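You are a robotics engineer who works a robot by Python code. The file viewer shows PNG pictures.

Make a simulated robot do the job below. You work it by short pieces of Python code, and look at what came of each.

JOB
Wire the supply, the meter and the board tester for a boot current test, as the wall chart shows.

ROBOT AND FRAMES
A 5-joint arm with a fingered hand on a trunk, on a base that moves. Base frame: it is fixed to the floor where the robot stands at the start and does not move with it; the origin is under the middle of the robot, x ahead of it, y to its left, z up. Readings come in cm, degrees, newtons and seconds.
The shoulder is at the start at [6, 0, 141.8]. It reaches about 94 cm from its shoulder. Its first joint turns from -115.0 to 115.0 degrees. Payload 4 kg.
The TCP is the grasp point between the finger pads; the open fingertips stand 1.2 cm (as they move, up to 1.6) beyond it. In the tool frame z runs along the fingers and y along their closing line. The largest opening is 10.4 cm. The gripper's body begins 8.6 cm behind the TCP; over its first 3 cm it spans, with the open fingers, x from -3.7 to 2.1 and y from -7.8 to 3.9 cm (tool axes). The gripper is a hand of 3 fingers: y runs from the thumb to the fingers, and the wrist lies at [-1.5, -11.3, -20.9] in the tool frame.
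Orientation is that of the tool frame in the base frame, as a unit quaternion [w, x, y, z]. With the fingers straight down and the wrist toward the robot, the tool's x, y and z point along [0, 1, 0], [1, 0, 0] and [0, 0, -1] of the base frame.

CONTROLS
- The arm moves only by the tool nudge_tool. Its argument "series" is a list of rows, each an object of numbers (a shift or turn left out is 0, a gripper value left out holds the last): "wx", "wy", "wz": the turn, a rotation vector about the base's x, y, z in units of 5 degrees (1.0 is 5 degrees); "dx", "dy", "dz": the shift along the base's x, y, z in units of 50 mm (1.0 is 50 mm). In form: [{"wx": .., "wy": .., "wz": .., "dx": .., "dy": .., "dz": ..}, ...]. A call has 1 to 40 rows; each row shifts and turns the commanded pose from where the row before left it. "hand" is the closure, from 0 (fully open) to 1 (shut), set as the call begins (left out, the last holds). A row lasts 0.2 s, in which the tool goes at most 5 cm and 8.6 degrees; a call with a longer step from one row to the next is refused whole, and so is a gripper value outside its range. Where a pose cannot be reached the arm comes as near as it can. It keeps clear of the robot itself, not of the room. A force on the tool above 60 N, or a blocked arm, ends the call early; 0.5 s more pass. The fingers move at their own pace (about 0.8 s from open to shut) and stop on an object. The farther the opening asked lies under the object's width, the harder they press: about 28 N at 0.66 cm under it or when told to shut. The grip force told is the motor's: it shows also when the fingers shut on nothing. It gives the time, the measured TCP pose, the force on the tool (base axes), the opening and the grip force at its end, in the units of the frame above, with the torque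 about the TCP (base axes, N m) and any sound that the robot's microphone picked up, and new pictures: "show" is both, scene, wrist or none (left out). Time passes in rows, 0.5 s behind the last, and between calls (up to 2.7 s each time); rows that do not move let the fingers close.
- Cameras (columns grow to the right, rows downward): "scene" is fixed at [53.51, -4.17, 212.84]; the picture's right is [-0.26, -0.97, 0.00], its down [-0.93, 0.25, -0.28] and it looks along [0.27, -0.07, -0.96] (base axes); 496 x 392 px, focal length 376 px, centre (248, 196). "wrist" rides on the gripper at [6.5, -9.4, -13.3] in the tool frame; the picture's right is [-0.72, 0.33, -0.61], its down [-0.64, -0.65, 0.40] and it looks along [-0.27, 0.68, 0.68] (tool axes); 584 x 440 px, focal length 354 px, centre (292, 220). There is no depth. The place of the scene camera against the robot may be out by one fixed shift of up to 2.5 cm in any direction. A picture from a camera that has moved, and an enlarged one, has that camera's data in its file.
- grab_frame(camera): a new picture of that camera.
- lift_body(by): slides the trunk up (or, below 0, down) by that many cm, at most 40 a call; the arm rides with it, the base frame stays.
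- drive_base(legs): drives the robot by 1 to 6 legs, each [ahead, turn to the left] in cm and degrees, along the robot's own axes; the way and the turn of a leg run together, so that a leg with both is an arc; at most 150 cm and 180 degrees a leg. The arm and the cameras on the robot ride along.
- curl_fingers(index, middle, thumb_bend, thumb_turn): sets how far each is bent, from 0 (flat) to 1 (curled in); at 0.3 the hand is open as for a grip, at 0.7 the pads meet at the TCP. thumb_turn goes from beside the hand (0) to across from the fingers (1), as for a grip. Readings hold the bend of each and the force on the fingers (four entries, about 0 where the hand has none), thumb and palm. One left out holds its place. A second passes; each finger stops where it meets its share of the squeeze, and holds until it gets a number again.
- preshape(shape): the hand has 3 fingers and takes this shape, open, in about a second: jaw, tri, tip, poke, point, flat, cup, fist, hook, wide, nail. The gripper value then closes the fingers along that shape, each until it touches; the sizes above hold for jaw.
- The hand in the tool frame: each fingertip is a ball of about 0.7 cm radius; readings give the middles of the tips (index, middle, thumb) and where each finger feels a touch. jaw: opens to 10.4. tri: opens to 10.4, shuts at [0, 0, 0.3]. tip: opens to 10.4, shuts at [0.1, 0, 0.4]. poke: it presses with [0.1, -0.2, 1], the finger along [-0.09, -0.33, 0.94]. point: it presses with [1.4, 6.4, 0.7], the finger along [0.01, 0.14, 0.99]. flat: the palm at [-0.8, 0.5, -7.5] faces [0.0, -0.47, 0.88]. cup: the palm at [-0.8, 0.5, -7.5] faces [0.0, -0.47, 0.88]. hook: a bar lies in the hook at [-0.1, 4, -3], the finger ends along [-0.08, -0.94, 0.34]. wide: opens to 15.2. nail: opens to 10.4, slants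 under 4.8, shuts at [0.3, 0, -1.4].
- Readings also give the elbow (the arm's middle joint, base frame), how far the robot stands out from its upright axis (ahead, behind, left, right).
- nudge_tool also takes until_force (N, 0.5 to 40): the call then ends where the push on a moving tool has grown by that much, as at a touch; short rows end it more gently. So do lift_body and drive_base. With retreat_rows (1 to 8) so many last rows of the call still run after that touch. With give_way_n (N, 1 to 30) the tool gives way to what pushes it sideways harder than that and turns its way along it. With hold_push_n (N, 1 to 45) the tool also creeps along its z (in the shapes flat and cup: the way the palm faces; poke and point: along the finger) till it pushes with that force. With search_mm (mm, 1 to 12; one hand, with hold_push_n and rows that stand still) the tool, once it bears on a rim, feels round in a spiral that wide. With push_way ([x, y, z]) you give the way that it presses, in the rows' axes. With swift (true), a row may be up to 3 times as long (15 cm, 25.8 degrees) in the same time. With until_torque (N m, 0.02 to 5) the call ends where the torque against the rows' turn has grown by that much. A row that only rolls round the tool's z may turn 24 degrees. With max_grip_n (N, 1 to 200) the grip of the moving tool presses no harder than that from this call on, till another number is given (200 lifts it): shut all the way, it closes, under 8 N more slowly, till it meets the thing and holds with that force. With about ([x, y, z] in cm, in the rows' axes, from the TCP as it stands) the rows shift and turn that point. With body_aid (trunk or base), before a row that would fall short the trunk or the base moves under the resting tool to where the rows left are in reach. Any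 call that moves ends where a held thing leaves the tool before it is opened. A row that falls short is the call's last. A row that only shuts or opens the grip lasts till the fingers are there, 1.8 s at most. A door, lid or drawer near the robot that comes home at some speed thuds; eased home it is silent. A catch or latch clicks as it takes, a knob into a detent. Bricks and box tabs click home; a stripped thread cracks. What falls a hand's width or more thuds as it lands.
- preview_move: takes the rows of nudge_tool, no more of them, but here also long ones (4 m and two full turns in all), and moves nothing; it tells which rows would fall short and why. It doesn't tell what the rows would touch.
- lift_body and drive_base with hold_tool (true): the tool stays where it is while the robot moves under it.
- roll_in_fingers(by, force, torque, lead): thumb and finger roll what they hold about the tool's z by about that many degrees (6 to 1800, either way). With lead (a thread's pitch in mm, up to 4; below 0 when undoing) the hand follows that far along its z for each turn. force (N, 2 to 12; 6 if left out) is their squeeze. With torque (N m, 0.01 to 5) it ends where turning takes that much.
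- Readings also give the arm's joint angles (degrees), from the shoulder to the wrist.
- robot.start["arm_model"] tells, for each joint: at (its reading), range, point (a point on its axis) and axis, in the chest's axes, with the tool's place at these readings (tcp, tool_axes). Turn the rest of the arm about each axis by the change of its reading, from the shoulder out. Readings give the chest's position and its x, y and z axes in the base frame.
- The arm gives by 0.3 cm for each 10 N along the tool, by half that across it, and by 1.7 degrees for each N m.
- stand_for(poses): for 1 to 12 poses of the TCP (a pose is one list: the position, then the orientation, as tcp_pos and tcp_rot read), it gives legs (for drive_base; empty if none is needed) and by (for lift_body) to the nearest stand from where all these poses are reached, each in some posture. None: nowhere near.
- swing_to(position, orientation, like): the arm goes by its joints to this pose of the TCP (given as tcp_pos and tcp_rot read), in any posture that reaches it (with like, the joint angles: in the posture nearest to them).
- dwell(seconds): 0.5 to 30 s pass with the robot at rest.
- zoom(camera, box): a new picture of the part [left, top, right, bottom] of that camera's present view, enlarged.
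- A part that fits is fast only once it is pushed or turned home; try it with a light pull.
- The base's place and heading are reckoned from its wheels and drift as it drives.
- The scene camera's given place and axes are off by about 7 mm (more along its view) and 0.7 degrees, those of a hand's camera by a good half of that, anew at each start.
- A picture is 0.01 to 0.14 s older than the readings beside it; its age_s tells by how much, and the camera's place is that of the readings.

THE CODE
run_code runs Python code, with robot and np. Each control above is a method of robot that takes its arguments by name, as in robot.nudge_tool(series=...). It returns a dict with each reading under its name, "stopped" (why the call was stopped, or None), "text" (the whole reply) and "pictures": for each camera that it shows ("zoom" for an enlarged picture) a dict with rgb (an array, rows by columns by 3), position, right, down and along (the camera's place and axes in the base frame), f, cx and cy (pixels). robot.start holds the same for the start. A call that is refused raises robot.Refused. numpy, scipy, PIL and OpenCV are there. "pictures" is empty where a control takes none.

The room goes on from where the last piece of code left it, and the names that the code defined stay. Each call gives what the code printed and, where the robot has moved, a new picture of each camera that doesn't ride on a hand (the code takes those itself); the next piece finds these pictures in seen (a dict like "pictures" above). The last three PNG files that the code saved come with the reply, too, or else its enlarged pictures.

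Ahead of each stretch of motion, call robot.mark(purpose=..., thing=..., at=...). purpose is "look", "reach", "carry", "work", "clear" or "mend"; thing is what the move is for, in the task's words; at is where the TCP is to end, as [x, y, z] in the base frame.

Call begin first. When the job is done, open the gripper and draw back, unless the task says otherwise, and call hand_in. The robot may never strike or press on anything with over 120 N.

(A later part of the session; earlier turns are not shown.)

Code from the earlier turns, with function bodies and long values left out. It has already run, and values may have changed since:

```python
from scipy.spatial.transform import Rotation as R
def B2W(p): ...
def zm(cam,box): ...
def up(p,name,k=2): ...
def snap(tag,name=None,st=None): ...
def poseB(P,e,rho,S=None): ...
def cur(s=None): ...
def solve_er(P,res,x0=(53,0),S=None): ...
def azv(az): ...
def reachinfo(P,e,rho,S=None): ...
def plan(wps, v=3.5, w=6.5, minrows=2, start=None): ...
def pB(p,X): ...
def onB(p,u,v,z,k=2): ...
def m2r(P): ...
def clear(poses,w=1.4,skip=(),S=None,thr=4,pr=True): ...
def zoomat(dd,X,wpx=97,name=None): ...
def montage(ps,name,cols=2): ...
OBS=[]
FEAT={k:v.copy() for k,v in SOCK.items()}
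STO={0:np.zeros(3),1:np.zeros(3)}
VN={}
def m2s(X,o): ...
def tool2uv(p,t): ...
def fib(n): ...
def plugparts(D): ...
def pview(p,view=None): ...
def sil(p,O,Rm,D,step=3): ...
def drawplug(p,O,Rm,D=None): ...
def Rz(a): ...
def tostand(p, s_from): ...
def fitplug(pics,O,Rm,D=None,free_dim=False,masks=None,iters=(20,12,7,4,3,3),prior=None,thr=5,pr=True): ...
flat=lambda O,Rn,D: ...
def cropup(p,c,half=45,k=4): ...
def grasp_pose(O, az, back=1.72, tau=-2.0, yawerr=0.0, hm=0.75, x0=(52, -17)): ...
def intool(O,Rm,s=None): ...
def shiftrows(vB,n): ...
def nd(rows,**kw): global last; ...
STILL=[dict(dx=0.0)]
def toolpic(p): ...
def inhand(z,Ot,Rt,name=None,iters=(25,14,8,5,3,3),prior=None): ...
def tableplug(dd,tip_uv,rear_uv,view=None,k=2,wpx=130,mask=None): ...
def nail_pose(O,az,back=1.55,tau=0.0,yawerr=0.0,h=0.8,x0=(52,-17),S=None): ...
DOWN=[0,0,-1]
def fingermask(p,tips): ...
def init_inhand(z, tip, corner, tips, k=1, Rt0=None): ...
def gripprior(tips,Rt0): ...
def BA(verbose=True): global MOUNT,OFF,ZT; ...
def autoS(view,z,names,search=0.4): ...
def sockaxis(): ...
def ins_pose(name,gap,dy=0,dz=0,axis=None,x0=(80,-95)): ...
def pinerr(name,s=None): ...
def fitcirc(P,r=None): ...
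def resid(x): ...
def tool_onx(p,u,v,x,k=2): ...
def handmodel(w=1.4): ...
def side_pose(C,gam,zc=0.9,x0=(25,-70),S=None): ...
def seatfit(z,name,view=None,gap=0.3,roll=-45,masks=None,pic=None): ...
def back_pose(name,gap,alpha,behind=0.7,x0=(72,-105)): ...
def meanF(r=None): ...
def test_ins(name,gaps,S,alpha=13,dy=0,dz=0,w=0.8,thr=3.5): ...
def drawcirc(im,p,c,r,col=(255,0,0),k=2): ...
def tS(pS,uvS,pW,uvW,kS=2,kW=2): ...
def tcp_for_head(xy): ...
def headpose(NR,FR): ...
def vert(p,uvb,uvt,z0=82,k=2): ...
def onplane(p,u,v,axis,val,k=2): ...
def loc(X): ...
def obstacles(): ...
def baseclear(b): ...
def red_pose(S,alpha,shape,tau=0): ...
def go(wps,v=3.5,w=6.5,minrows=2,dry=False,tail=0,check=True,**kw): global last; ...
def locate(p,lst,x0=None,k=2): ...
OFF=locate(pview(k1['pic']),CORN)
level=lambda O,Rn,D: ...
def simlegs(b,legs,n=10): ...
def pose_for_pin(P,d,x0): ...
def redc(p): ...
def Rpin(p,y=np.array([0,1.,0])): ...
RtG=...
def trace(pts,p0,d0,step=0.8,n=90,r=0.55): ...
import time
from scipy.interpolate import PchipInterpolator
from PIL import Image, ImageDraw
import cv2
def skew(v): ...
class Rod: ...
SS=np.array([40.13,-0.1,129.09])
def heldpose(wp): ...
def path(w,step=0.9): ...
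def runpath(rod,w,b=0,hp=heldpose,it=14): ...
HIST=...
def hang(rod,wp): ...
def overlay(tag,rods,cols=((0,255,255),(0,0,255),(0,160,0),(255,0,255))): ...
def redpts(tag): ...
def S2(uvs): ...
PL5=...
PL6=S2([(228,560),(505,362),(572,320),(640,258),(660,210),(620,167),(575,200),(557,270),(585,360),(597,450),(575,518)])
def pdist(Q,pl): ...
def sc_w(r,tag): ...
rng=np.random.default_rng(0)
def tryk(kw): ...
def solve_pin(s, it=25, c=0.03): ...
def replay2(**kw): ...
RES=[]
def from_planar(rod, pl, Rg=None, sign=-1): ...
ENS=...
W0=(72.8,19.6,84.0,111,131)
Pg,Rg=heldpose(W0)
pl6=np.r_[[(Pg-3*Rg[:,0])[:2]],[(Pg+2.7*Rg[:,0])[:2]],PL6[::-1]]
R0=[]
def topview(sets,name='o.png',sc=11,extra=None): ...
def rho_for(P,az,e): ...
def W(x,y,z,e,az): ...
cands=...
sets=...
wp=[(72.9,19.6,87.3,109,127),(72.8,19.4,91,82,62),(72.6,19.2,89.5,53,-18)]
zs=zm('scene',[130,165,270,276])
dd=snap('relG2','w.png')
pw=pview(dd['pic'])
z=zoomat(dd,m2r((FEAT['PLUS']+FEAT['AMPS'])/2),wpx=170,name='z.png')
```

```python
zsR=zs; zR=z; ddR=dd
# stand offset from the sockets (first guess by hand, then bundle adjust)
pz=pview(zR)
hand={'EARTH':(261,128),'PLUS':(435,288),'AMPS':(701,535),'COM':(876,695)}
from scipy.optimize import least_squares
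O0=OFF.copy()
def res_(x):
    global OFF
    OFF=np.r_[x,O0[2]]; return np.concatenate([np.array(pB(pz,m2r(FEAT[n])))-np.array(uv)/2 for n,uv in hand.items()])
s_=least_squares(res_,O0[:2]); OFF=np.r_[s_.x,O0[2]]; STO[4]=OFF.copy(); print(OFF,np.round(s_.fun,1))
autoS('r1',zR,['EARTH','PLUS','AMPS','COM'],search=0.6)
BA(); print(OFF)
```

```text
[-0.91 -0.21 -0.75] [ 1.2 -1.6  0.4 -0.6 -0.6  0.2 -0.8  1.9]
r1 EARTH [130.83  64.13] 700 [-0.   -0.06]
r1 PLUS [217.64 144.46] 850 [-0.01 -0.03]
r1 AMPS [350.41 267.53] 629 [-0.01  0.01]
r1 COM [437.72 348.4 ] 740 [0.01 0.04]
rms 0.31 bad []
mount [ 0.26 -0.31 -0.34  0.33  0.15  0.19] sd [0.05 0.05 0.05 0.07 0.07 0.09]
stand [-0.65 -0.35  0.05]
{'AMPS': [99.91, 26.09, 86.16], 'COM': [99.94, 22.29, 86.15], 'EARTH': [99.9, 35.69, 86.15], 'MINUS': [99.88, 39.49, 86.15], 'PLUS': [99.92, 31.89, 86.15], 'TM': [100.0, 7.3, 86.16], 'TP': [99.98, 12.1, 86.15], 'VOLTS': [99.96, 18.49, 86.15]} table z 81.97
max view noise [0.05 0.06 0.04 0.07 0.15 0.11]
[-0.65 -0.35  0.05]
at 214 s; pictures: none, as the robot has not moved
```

```python
class Rod2(Rod):
    def __init__(s,EI=500,p=30,mu=0.8,muc=0.3,f=1.0,phi=20,N=14,lp=7.5,L=58.8,k1=0,k2=0,k3=0,Wd=12):
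        Rod.__init__(s,EI=EI,p=p,mu=mu,f=f,phi=phi,N=N,lp=lp,L=L)
        l=s.l[1]; sj=np.cumsum(s.l)[:-1]; turn=np.diff(np.clip((np.r_[sj-l/2,sj[-1]+l/2]-(L/2-Wd/2))/Wd,0,1))*np.pi*f
        for k,s0 in ((k1,sj[0]),(k2,14),(k3,19)): turn[np.argmin(abs(sj-s0))]+=np.radians(k)
        ax=np.array([0,np.sin(np.radians(phi)),np.cos(np.radians(phi))]); s.rest=R.from_rotvec(turn[:,None]*ax).as_matrix()
        s.mu=np.where(np.arange(len(s.b))<22,mu,muc)
PLR=np.array([[74.04,32.71],[76.81,28.23],[78.6,25.2],[80.6,22],[82.4,16.7],[68.56,22.87],[73.8,20.96],[76.4,20.1],[78.9,19.9]])
OFFn=OFF.copy(); OFF=O0.copy(); PLR=np.r_[PLR,S2([(600,327),(650,295),(673,240),(655,192),(615,175),(570,190),(535,230)])]; OFF=OFFn
def replay3(**kw):
    r=Rod2(**kw); r.cyl=[(92.4,10.8,2.0,87.8),(83.5,35.4,4.0,96)]; hang(r,(89.68,28.47,140,71.9,144.9)); sc=[sc_w(r,'red_low2')]; out=[]
    h=HIST
    r.tie=(92.4,24.9); runpath(r,h[0][:5],it=10); r.tie=None; runpath(r,h[0][4:],it=10); out.append(r.copy()); sc.append(sc_w(r,'lay1b'))
    runpath(r,[h[0][-1]]+h[1],it=10); out.append(r.copy()); sc.append(sc_w(r,'lay2'))
    hang(r,(69.5,34.5,139,75,150)); r.tie=(72.7,32.5); runpath(r,[(69.5,34.5,139,75,150),h[2][-1]]); r.solve(30); out.append(r.copy()); sc.append(sc_w(r,'lay3b'))
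    r.tie=(72.8,32.2); runpath(r,[h[2][-1]]+h[3][:2],it=10); r.tie=None; runpath(r,h[3][1:],it=10); out.append(r.copy()); sc.append(sc_w(r,'lay4'))
    for i,PL in ((4,PL5),(5,PL6)):
        runpath(r,[h[i-1][-1]]+h[i],it=10); out.append(r.copy()); sc.append(1.5*np.sqrt((pdist(PL,r.nodes()[:,:2])**2).mean()))
    r.hold={}
    for _ in range(5): r.solve(30)
    out.append(r.copy()); sc.append(np.sqrt((pdist(PLR,r.nodes()[:,:2])**2).mean())+abs((r.plug(0)[1]-160+180)%360-180)/25)
    return np.round(sc,1),out
replay=replay3
KEYS=['EI','p','mu','muc','f','phi','lp','L','k1','k2','k3','Wd']
mean=np.array([np.log(550),np.log(28),np.log(0.6),np.log(0.25),1.05,20,7.5,59.3,0,0,0,12]); sd=np.array([.35,.4,.4,.8,.1,18,.6,.7,8,10,10,2.])
def tokw(x): 
    x=x.copy(); x[:4]=np.exp(x[:4]); return {k:round(float(v),2) for k,v in zip(KEYS,x)}
POP=[]
def evolve(T):
    global mean,sd
    t0=time.time()
    while time.time()-t0<T:
        if len(POP)>=24:
            el=np.array([p[1] for p in sorted(POP,key=lambda p:p[0])[:8]]); w=np.linspace(2,0.6,8); m=(el*w[:,None]).sum(0)/w.sum(); s2=np.maximum(el.std(0),0.35*sd)
            x=m+s2*rng.standard_normal(len(m))
        else: x=mean+sd*rng.standard_normal(len(mean))
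        n=len(RES); tryk(tokw(x))
        if len(RES)>n: POP.append((RES[-1][0],x,RES[-1]))
    for p in sorted(POP,key=lambda p:p[0])[:5]: print(round(p[0],1),p[2][1:])
    print(len(POP))
RES=[]; evolve(170)
```

```text
13.3 ({'EI': 655.51, 'p': 40.05, 'mu': 0.66, 'muc': 0.27, 'f': 1.15, 'phi': -5.83, 'lp': 6.92, 'L': 59.57, 'k1': -13.81, 'k2': 2.99, 'k3': 2.49, 'Wd': 12.53}, array([1.1, 2.1, 0.6, 1.1, 2.6, 1.3, 1.8, 1.4]), [-8, 2, -10])
13.3 ({'EI': 698.41, 'p': 36.45, 'mu': 0.56, 'muc': 0.41, 'f': 1.24, 'phi': -2.51, 'lp': 6.78, 'L': 59.39, 'k1': -13.99, 'k2': 2.36, 'k3': 2.86, 'Wd': 12.43}, array([1.1, 2.1, 0.6, 1.1, 2.5, 1.3, 1.6, 1.5]), [-11, -1, -11])
13.4 ({'EI': 585.75, 'p': 36.77, 'mu': 0.58, 'muc': 0.34, 'f': 1.16, 'phi': 0.9, 'lp': 6.83, 'L': 59.91, 'k1': -14.87, 'k2': 3.89, 'k3': -1.64, 'Wd': 12.17}, array([0.8, 2.2, 0.9, 0.9, 2.5, 1.4, 1.9, 1.4]), [-8, -1, -12])
13.5 ({'EI': 667.12, 'p': 43.23, 'mu': 0.67, 'muc': 0.25, 'f': 1.32, 'phi': -6.73, 'lp': 6.79, 'L': 59.73, 'k1': -14.54, 'k2': 8.09, 'k3': 7.9, 'Wd': 12.04}, array([0.9, 2.3, 0.8, 1. , 2.5, 1.2, 1.8, 1.5]), [-9, 2, -11])
13.5 ({'EI': 660.06, 'p': 37.72, 'mu': 0.73, 'muc': 0.3, 'f': 1.2, 'phi': -5.49, 'lp': 6.97, 'L': 59.78, 'k1': -15.9, 'k2': 5.53, 'k3': 5.32, 'Wd': 11.77}, array([1.3, 2. , 0.6, 1.2, 2.5, 1.3, 1.8, 1.5]), [-8, 2, -10])
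81
at 214 s; pictures: none, as the robot has not moved
```

```python
top=sorted(POP,key=lambda p:p[0])
ENS=[top[0][2][1],top[2][2][1],dict(top[3][2][1],muc=0.05,mu=0.4),dict(top[1][2][1],EI=450,p=25,mu=0.8,k1=0,f=1.0)]
for k in ENS: k['phi']=0
CYL=[(92.4,10.8,2.0,87.8),(83.5,35.5,3.6,96),(87,1.2,2.4,87.5)]
plR=np.array([[68.56,22.87],[73.8,20.96],[76.4,20.1],[78.9,19.9],[83,19.5]]+PLR[:-8:-1].tolist()+[[82.4,16.7],[81.3,20.1],[80.6,22],[78.6,25.2],[76.81,28.23],[74.04,32.71]])
def settle(q,n=6):
    for _ in range(n): q.solve(30)
def carry(rod,b,wps,it=12):
    # wps: (x,y,z,az) of the plug's middle; the roll about the pin stays as picked, plus an optional extra roll
    nd_=rod.nodes(); Rb_=rod.Rs[0 if b==0 else -1]; sg=-1 if b==0 else 1; d=sg*Rb_[:,0]; tip=nd_[0] if b==0 else nd_[-1]
    az0=np.degrees(np.arctan2(d[1],d[0])); az0+=360*np.round((wps[0][3]-az0)/360); w0=np.r_[tip-3*d,az0,0]; bb=0 if b==0 else rod.nb-1
    for q in path([w0]+[tuple(w)+((0,) if len(w)==4 else ()) for w in wps]):
        Rg=R.from_euler('z',q[3]-az0,degrees=True).as_matrix()@Rb_@R.from_euler('x',sg*q[4],degrees=True).as_matrix()
        rod.hold[bb]=(q[:3],Rg); rod.solve(it)
    settle(rod,4)
R0=[]
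for kw in ENS:
    r=Rod2(**kw); r.cyl=CYL; Lm=from_planar(r,plR); settle(r,3); R0.append(r); print(round(Lm,1),r.plug(0),r.plug(1))
sets=[R0]
toP=[(88,27,88,10,-30),(92,31,86.5,0,-35),(100,31.9,86.15,0,-35)]
for name,b,w in (('G first low',0,[(71.4,21.9,82.8,160),(72,21,82.8,108),(74,21,88,100),(82,23,90,50,-15)]+toP[:2]+[(98.5,31.9,86.15,0,-35)]),
                 ('G first high',0,[(71.4,21.9,82.8,160),(72,21,82.8,108),(76,21,95,100),(86,23,100,50,-15)]+toP[:2]+[(98.5,31.9,86.15,0,-35)]),
                 ('F first',1,[(75.6,30.1,86,122),(78,26,90,90),(84,25,90,45,-15)]+toP[:2]+[(98.5,31.9,86.15,0,-35)])):
    out=[]
    for r in R0:
        q=r.copy(); carry(q,b,w); out.append(q); print(name,'other',q.plug(1-b))
    sets.append(out)
topview(sets,extra=plR)
```

```text
59.1 (array([71.4, 21.8, 82.6]), 160, 1) (array([75.5, 30.1, 82.6]), 121, 1)
59.1 (array([71.4, 21.8, 82.6]), 160, 1) (array([75.5, 30.1, 82.6]), 121, 1)
59.1 (array([71.4, 21.8, 82.6]), 160, 1) (array([75.5, 30.1, 82.6]), 122, 1)
59.1 (array([71.3, 21.7, 82.6]), 166, 1) (array([75.5, 30.1, 82.6]), 121, 1)
G first low other (array([75.5, 30.1, 82.6]), 113, 1)
G first low other (array([75.5, 30.1, 82.6]), 119, 1)
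G first low other (array([75.8, 30.3, 82.6]), 105, 1)
G first low other (array([75.5, 30.1, 82.6]), 117, 1)
G first high other (array([75.6, 30.2, 82.6]), 106, 1)
G first high other (array([75.5, 30.1, 82.6]), 118, 1)
G first high other (array([75.7, 30.4, 82.6]), 105, 1)
G first high other (array([75.5, 30.1, 82.6]), 116, 1)
F first other (array([71.3, 21.8, 82.6]), 165, 1)
F first other (array([71.2, 21.9, 82.6]), 165, 1)
F first other (array([71.1, 21.8, 82.6]), 170, 1)
F first other (array([71.2, 21.6, 82.6]), 177, 1)
at 214 s; pictures: o.png
```

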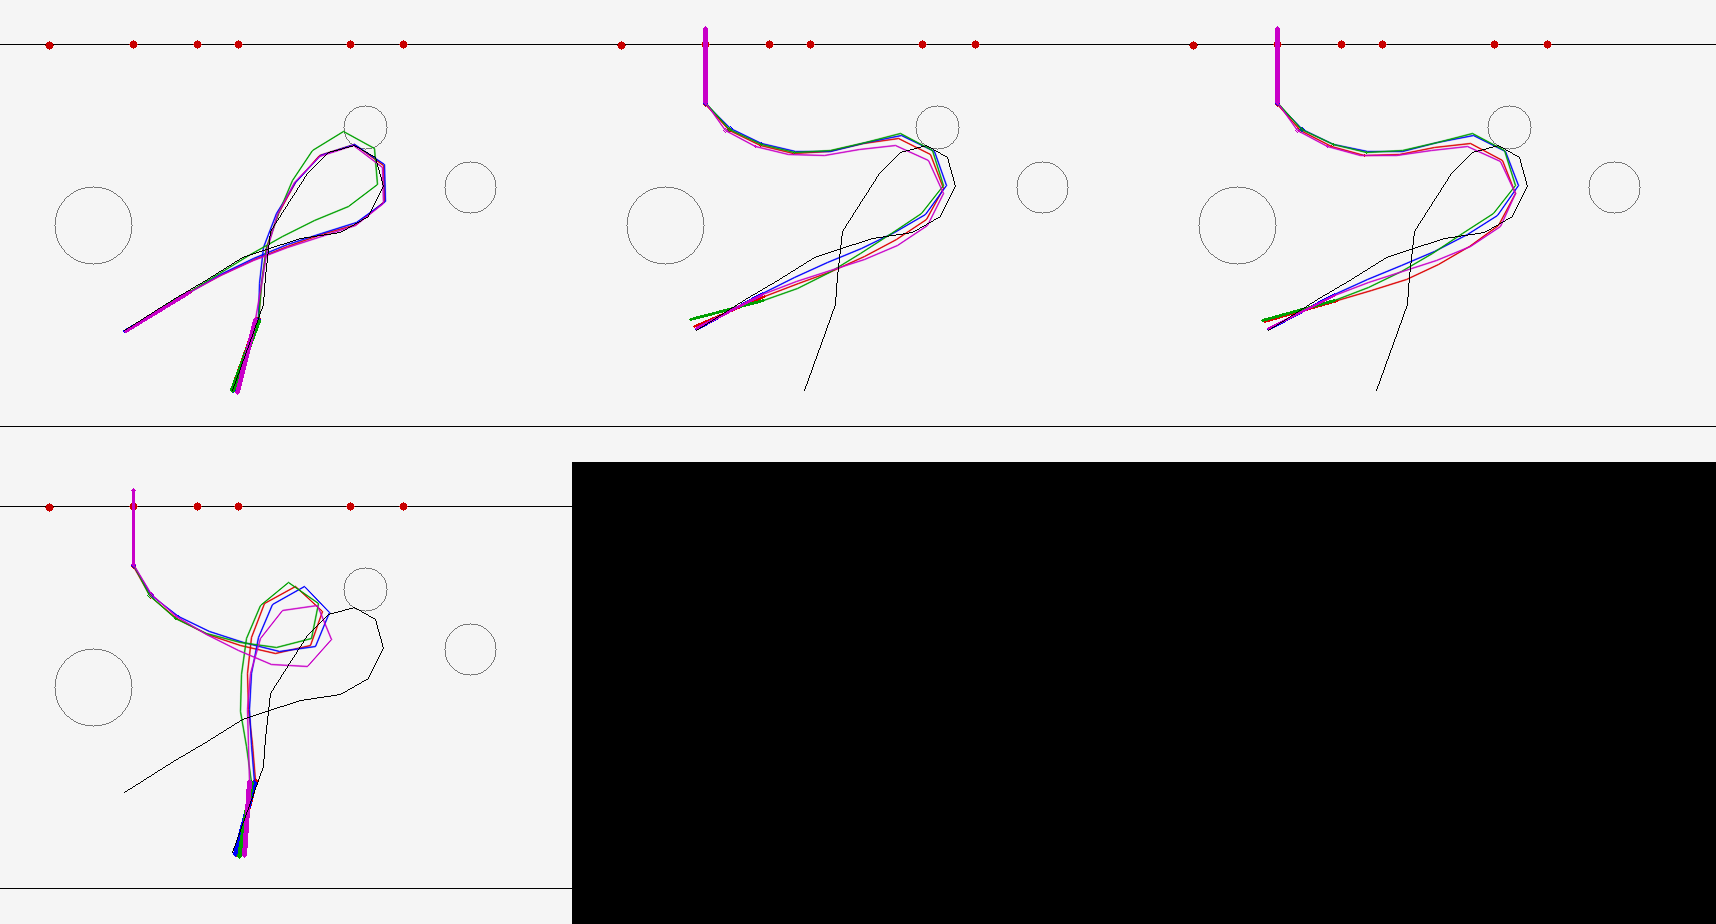

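```python
out=tableplug(ddR,(301,668),(466,590),view='r1'); print(len(out)); OG,RGm=out[0],out[1]
azG=np.degrees(np.arctan2(RGm[1,0],RGm[0,0])); print(OG,azG)
for o in out[2:]:
    if isinstance(o,np.ndarray) and o.ndim==3: Image.fromarray(cv2.resize(o,None,fx=2,fy=2,interpolation=cv2.INTER_CUBIC)).save('z.png')
SHAPE='nail'
for ye in (0,-6,-12,6):
    Pg,er,Mg=nail_pose(OG,azG,back=1.9,yawerr=ye,x0=(45,35)); print(ye,'y az',np.degrees(np.arctan2(Mg[1,1],Mg[0,1])),reachinfo(Pg,*er)); clear([(Pg,Mg)],w=2.3)
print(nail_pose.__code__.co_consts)
```

```text
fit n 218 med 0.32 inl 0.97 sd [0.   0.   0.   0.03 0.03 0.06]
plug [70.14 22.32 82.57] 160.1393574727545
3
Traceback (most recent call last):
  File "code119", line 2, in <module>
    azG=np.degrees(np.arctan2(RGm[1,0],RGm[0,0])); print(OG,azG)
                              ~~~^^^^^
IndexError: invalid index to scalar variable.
at 214 s; pictures: 376_zoom.png
```

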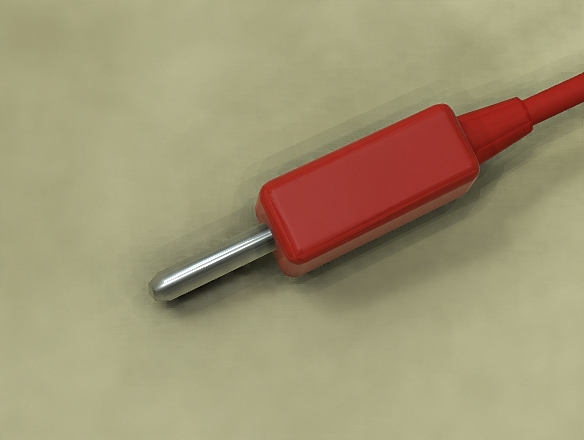

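```python
OG,azG=out[0],out[1]
SHAPE='nail'
for ye in (0,-6,-12,6):
    Pg,er,Mg=nail_pose(OG,azG,back=1.9,yawerr=ye,x0=(45,35)); print(ye,'y az',np.degrees(np.arctan2(Mg[1,1],Mg[0,1])),reachinfo(Pg,*er)); clear([(Pg,Mg)],w=2.3)
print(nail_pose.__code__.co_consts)
for a in (150,140,130,120,110,100):
    C=OG-azv(azG)*1.9; Pg,er,Mg=nail_pose(C+azv(a)*1.9,a,back=1.9,x0=(48,10))
```

```text
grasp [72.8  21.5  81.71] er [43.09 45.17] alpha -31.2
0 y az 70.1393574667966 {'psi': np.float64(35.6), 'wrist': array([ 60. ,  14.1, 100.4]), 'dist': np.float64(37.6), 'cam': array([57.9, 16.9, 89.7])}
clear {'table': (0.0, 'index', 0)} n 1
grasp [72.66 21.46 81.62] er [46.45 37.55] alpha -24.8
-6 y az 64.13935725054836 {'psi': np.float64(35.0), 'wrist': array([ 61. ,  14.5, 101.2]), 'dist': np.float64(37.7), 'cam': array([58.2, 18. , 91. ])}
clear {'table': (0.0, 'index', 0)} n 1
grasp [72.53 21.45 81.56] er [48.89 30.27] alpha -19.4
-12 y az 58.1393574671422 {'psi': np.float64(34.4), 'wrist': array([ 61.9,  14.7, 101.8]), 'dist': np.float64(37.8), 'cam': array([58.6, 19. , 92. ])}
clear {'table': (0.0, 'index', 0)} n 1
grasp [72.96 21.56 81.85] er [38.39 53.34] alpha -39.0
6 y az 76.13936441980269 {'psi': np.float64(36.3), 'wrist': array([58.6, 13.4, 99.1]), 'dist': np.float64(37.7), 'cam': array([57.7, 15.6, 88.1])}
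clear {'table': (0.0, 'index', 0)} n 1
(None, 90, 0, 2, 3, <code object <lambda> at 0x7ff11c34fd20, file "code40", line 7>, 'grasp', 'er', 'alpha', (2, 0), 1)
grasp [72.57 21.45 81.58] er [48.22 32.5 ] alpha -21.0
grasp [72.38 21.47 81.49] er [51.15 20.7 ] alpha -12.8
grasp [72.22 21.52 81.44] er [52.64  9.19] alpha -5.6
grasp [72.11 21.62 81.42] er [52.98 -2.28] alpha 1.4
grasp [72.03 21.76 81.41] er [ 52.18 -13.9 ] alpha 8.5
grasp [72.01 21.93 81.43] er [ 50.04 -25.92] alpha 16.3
at 214 s; pictures: none, as the robot has not moved
```

```python
Pg,er,Mg=nail_pose(OG,azG,back=1.9,yawerr=-6,x0=(45,35))
robot.mark(purpose='reach',thing='red lead',at=list(B2W(Pg)))
last=robot.preshape(shape='nail'); SHAPE='nail'
wp=[(*(Pg+[0,0,3.2]),er[0]+1,er[1]-8),(*(Pg+[0,0,0.55]),*er)]
go(wp,v=1.5,w=7,hand=0.78,tail=1)
dd=snap('pG')
zg=zm('wrist',[215,215,360,350]); pz=pview(zg)
im=drawplug(pz,OG,Rz(azG)); 
P,M=cur()
for t in last['fingertips']:
    X=P+M@np.array(t); u,v=pB(pz,X); cv2.circle(im,(int(u),int(v)),4,(255,0,255),-1); print(np.round(X,2),np.round(Rz(-azG)@(X-OG),2))
Image.fromarray(cv2.resize(im,None,fx=2,fy=2,interpolation=cv2.INTER_CUBIC)).save('z.png')
```

```text
grasp [72.66 21.46 81.62] er [46.45 37.55] alpha -24.8
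t 218.0 stop None P [72.72 21.38 82.2 ] er [45.9 37.5] F [0.06 0.21 0.3 ] T [ 0.   -0.02 -0.01] w 2.32 g 0.1 q [-14.1, 71.3, 0.0, 128.0, 0.0, -63.3, -37.2] Sz 129.09
   err [ 0.06 -0.08  0.03] [ 0.38 -0.38 -0.19]
    finger forces: [0.0, 0.0, 0.0, 0.1, 0.1, 0.0] | joints allow a turn about the tool's z of: [0.0, 0.0]
[72.87 23.46 83.41] [-2.18 -1.99  0.84]
[71.47 21.57 86.81] [-1.51  0.26  4.24]
[71.16 20.03 83.54] [-1.74  1.81  0.97]
at 218 s; pictures: scene, z.png
```

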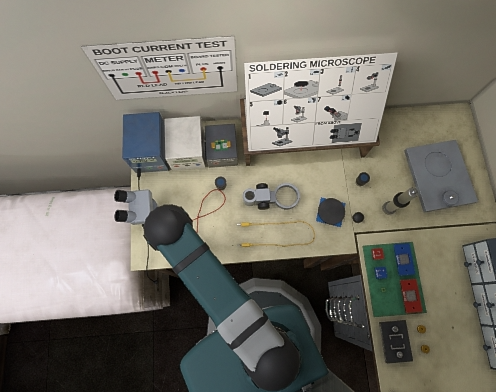

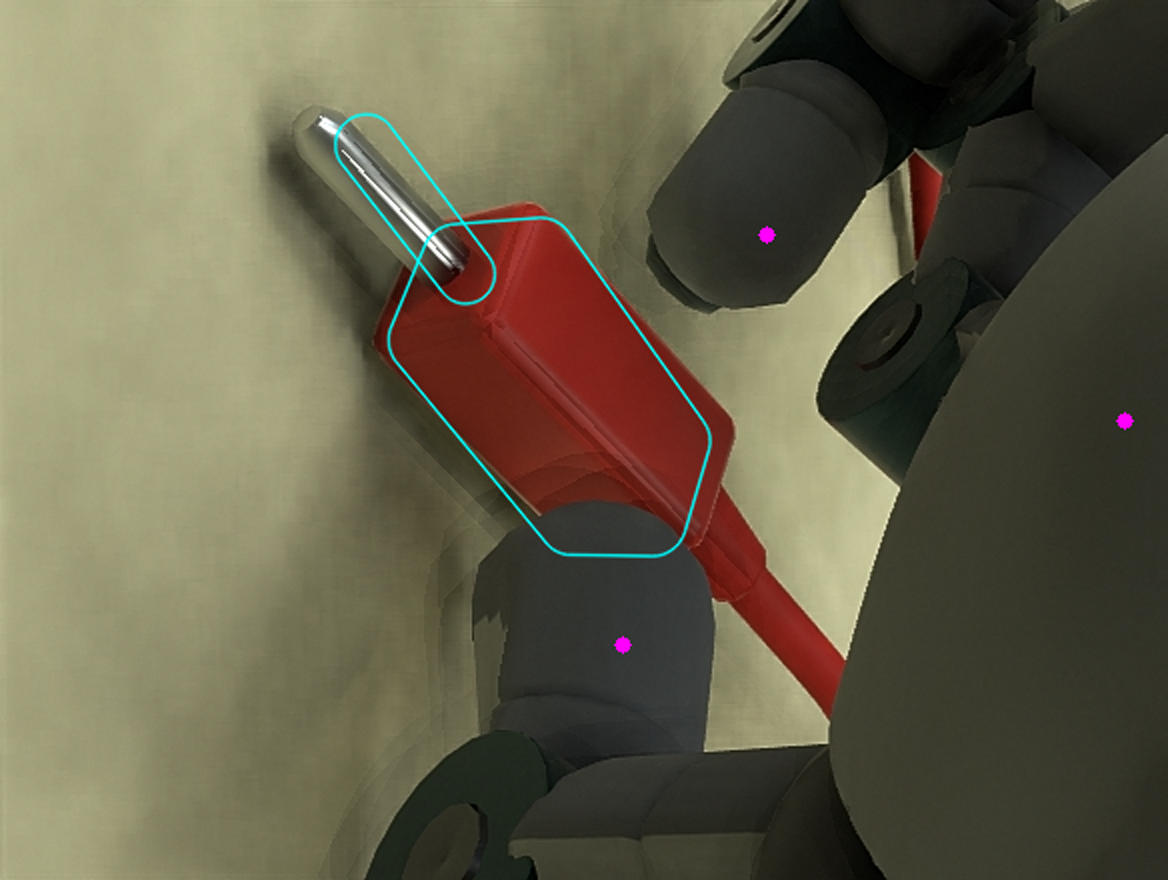

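```python
zg=zm('wrist',[215,215,360,350]); pz=pview(zg)
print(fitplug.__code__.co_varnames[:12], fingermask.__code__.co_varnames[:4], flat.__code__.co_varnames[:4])
mk=np.zeros((440,584),np.uint8)
cv2.fillPoly(mk,[np.array([[230,270],[290,243],[350,262],[365,440],[180,440]])],1); cv2.fillPoly(mk,[np.array([[318,100],[370,25],[584,0],[584,440],[400,440],[400,200],[330,155]])],1)
o=tableplug(dd,(2*215+318*145/584,2*215+110*145/584-0),(2*215+745*145/584,2*215+580*145/584)) if False else None
O2,Rm2=fitplug([pz],OG,Rz(azG+5),iters=(14,8,5,3,3),prior=flat)[:2]
az2=np.degrees(np.arctan2(Rm2[1,0],Rm2[0,0])); print(O2,az2)
im=drawplug(pz,O2,Rm2); Image.fromarray(cv2.resize(im,None,fx=2,fy=2,interpolation=cv2.INTER_CUBIC)).save('z.png')
P,M=cur()
for t in last['fingertips']: print(np.round(Rz(-az2)@(P+M@np.array(t)-O2),2))
```

```text
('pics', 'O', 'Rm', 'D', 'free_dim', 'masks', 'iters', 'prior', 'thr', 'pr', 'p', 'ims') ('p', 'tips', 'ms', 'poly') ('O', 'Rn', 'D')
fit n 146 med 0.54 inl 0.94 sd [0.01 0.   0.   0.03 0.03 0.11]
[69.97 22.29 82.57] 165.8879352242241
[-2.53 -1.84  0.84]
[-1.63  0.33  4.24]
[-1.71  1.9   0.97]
at 218 s; pictures: z.png
```

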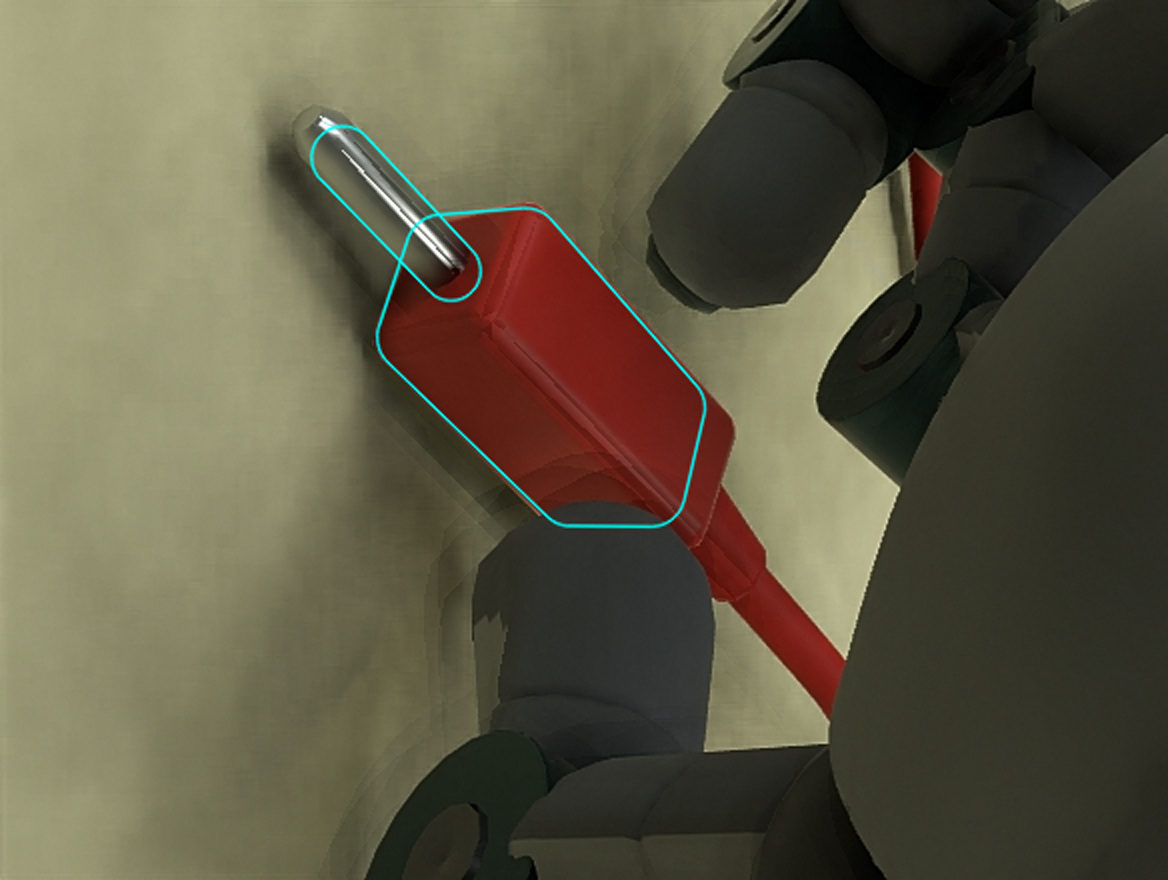

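```python
O3,Rm3=fitplug([pz],O2,Rm2,iters=(20,14,10,8,5,3,3))[:2]
print(O3,R.from_matrix(Rm3).as_euler('ZYX',degrees=True))
im=drawplug(pz,O3,Rm3); Image.fromarray(cv2.resize(im,None,fx=2,fy=2,interpolation=cv2.INTER_CUBIC)).save('z.png')
for t in last['fingertips']: print(np.round(Rm3.T@(P+M@np.array(t)-O3),2))
dd=snap('pG2','w.png')
zs=zm('scene',[130,165,270,276]); up(zs,'zs.png',2)
```

```text
fit n 188 med 0.2 inl 0.98 sd [0.03 0.01 0.03 0.87 0.32 0.27]
[69.97 22.33 82.52] [158.46   9.24   1.5 ]
[-2.4  -2.09  0.57]
[-2.34  0.26  3.96]
[-2.09  1.73  0.65]
at 218 s; pictures: z.png, w.png, zs.png
```

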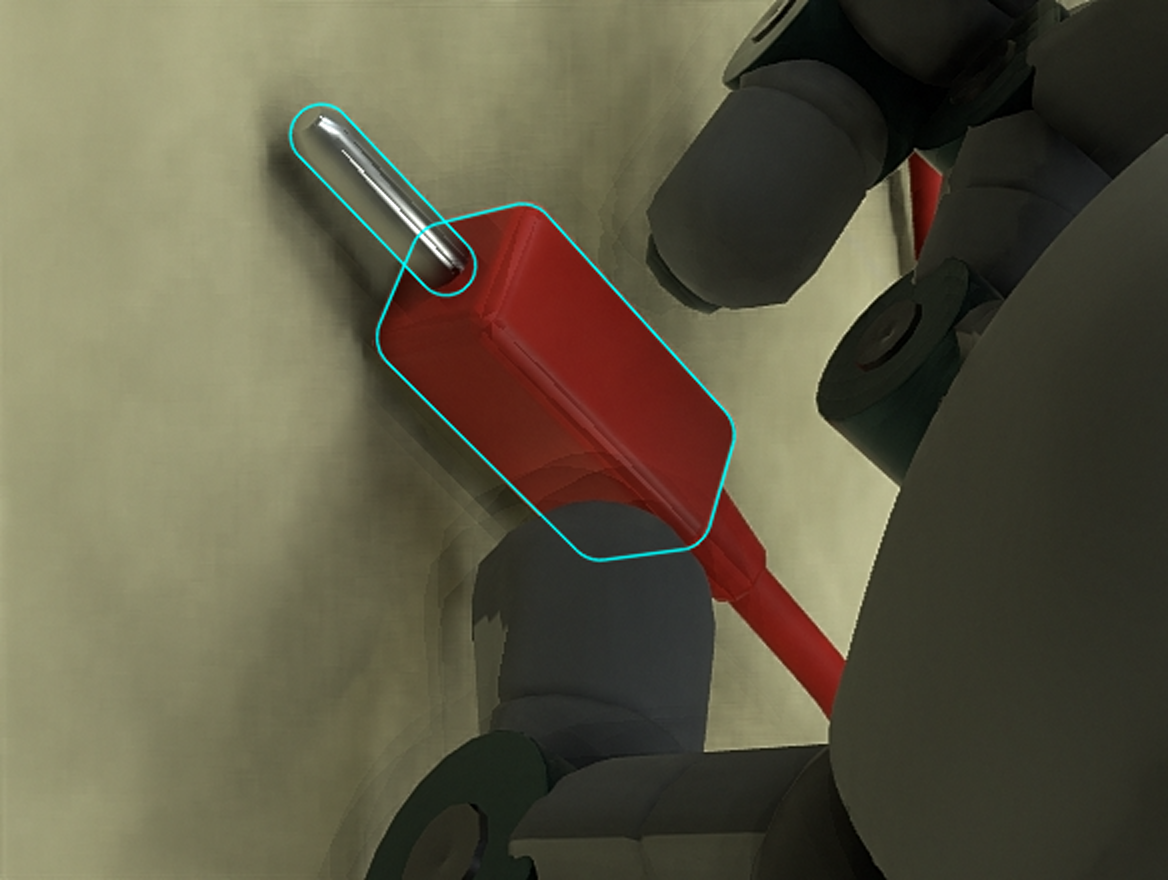

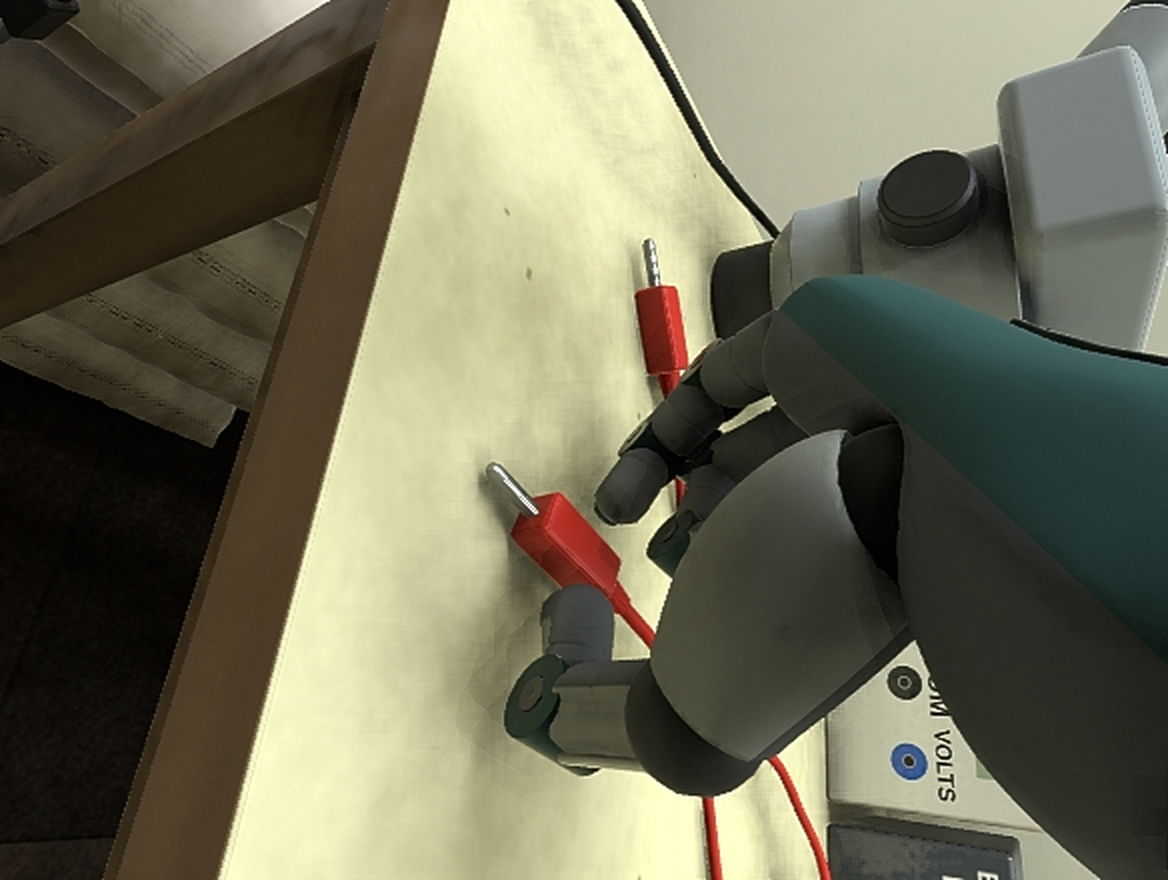

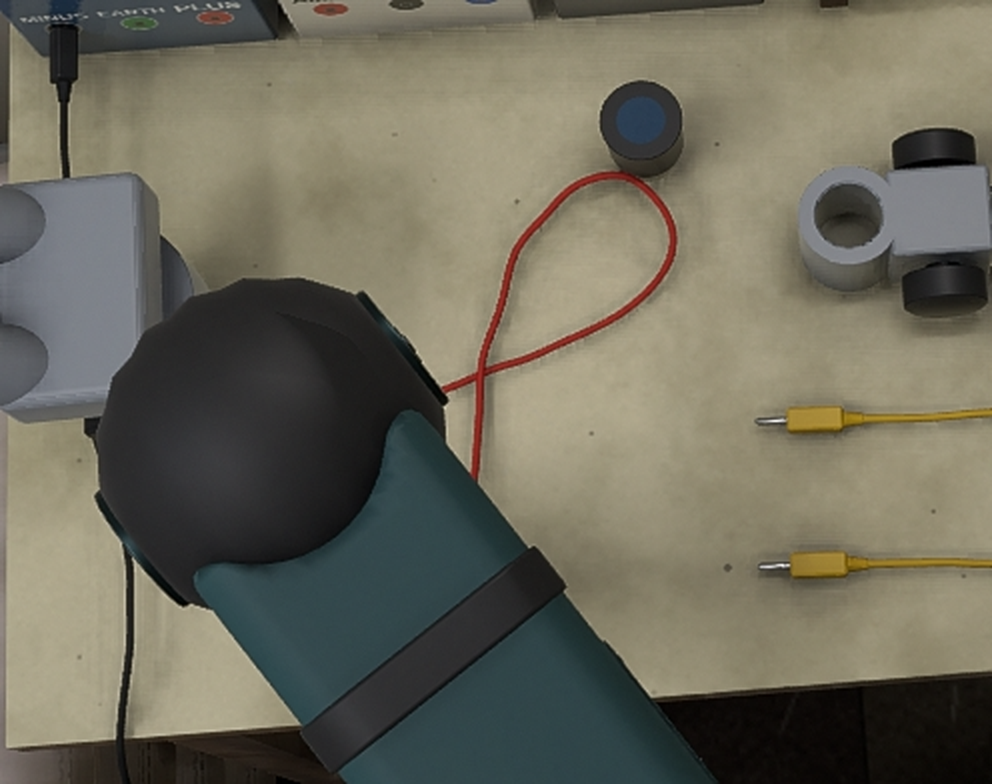

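```python
az3=158.5
dv=azv(az3)*0.27+azv(az3+90)*0.1+np.array([0,0,-0.2])
nd(shiftrows(dv,2)+STILL*4,hold_push_n=3,push_way=DOWN)
nd(STILL*6,hand=1,max_grip_n=5,hold_push_n=3,push_way=DOWN)
zg=zm('wrist',[215,215,360,350]); pz=pview(zg)
O4,Rm4=fitplug([pz],O3,Rm3,iters=(20,14,10,8,5,3,3))[:2]
print(O4,R.from_matrix(Rm4).as_euler('ZYX',degrees=True))
im=drawplug(pz,O4,Rm4); Image.fromarray(cv2.resize(im,None,fx=2,fy=2,interpolation=cv2.INTER_CUBIC)).save('z.png')
P,M=cur()
for t in last['fingertips']: print(np.round(Rm4.T@(P+M@np.array(t)-O4),2),np.round(P+M@np.array(t),2))
```

```text
t 219.3 stop None P [72.3  21.51 81.62] er [46. 37.] F [ 0.08 -1.51  3.7 ] T [0.06 0.   0.03] w 2.33 g 0.1 q [-14.2, 72.5, 0.0, 127.4, 0.0, -63.9, -37.1] Sz 129.09
    mean force: [0.3, -0.24, 0.8] | finger forces: [2.9, 0.1, 0.0, 0.1, 0.3, 0.1] | touch: [[0.61, 1.38, -0.67], -, -] | joints allow a turn about the tool's z of: [0.0, 0.0]
t 221.0 stop None P [72.29 21.29 81.75] er [46. 37.] F [ 1.26 -1.29  5.  ] T [ 0.04 -0.03 -0.01] w 0.88 g 5.2 q [-14.1, 72.3, 0.0, 127.5, 0.0, -63.8, -37.1] Sz 129.09
    mean force: [0.89, 0.47, 3.81] | finger forces: [8.3, 0.1, 0.0, 0.0, 4.2, 0.0] | touch: [[0.63, 0.58, -1.04], -, [0.25, -1.1, -1.51]] | joints allow a turn about the tool's z of: [0.0, 0.0]
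fit n 187 med 0.29 inl 0.99 sd [0.03 0.01 0.02 0.74 0.3  0.28]
[69.46 22.11 82.8 ] [156.81   8.75   2.65]
[-1.96 -1.22 -0.11] [71.74 22.46 82.93]
[-2.28  0.19  3.47] [71.04 21.4  86.58]
[-1.95  1.26 -0.22] [70.76 20.18 82.93]
at 221 s; pictures: scene, z.png
```

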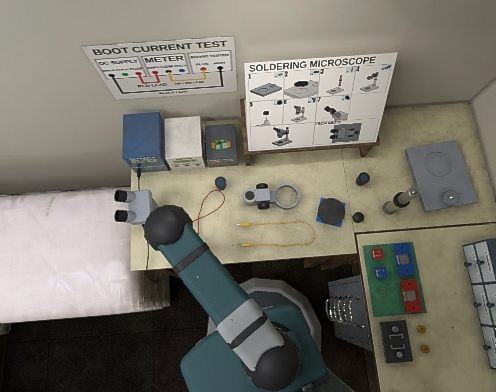

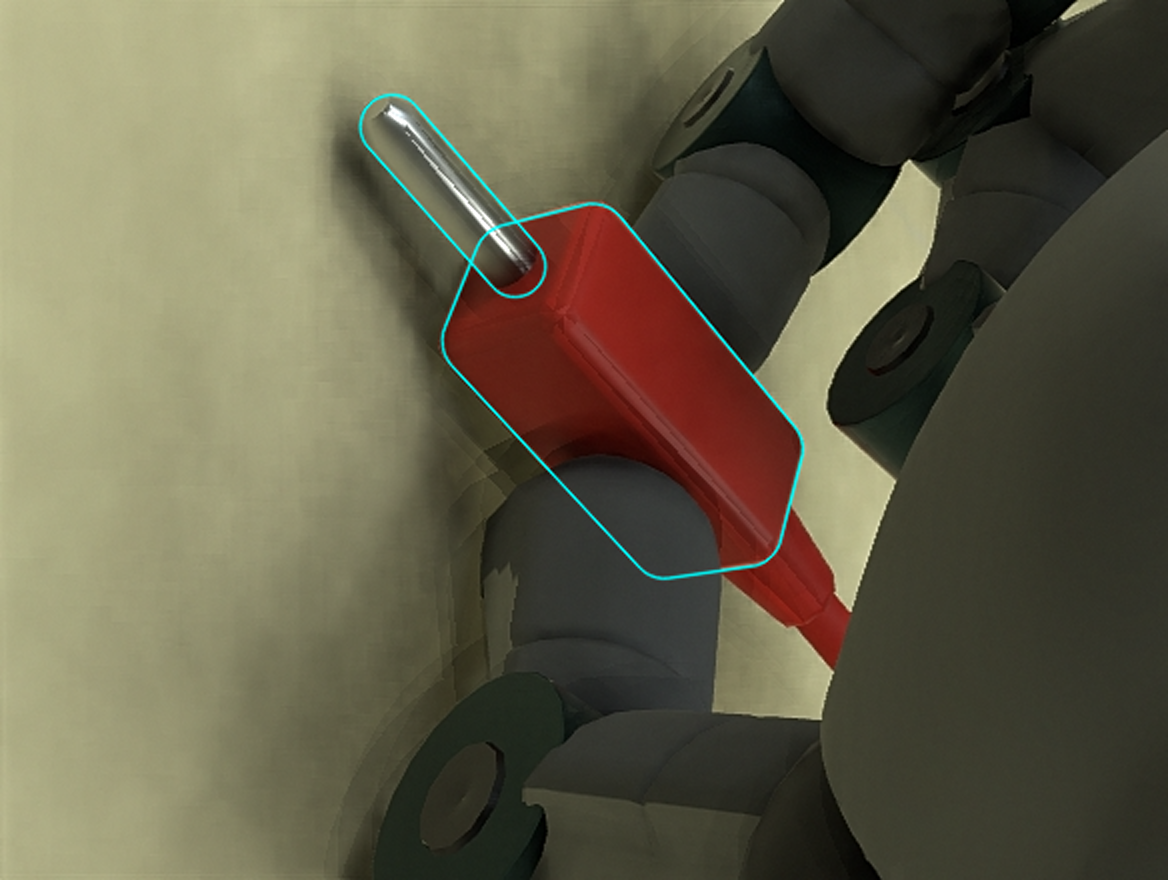

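```python
ft=np.array(last['fingertips']); mid=(ft[0]+ft[2])/2; Cg=P+M@mid; print(mid,Cg)
def pivpose(C,az,x0):
    yv=azv(az-90); Pq=np.array(C,float)
    for _ in range(4):
        (e,r),_=solve_er(Pq,lambda M: M[:,1]-yv,x0=x0); Mq=poseB(Pq,e,r); Pq=np.array(C)-Mq@mid
    return (*Pq,e,r)
wp=[];x0=(46,37)
for i,a in enumerate((145,130,115,100)):
    w_=pivpose([Cg[0]+0.25*(i+1),Cg[1]-0.1*(i+1),82.95],a,x0); x0=w_[3:]; wp.append(w_)
print(np.round(wp,2))
robot.mark(purpose='carry',thing='red lead',at=list(B2W(np.array(wp[-1][:3]))))
go(wp,v=1.0,w=5)
def handfit(Ot,Rt,name='z.png',iters=(20,14,8,5,3,3)):
    zg=zm('wrist',[215,215,360,350])
    return inhand(zg,Ot,Rt,name=name,iters=iters,prior=gripprior(last['fingertips'],Rt))
zg=zm('wrist',[215,215,360,350]); up(zg,'z0.png',2)
print(last['fingertips'])
```

```text
[ 0.36 -0.42 -1.47] [71.25 21.32 82.93]
[[ 72.38  21.12  81.65  49.81  26.88]
 [ 72.4   20.99  81.53  52.57  10.04]
 [ 72.49  20.96  81.46  52.81  -6.7 ]
 [ 72.66  21.02  81.44  50.48 -24.  ]]
t 224.7 stop None P [72.67 21.15 81.24] er [ 50.9 -23.8] F [-0.36  0.85  1.4 ] T [-0.04  0.02  0.01] w 0.91 g 3.0 q [-8.1, 71.9, 0.0, 126.4, 0.0, -57.4, 23.7] Sz 129.09
   err [ 0.01  0.12 -0.2 ] [-0.35  0.24  0.23]
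    finger forces: [3.3, 0.0, 0.0, 0.0, 4.2, 0.1] | touch: [[0.28, 0.21, -1.36], -, [0.1, -1.22, -1.3]] | joints allow a turn about the tool's z of: [0.0, 0.0]
[[0.41, 0.74, -1.39], [-0.95, -0.28, -5.36], [0.23, -1.62, -1.56]]
at 225 s; pictures: scene, z0.png
```

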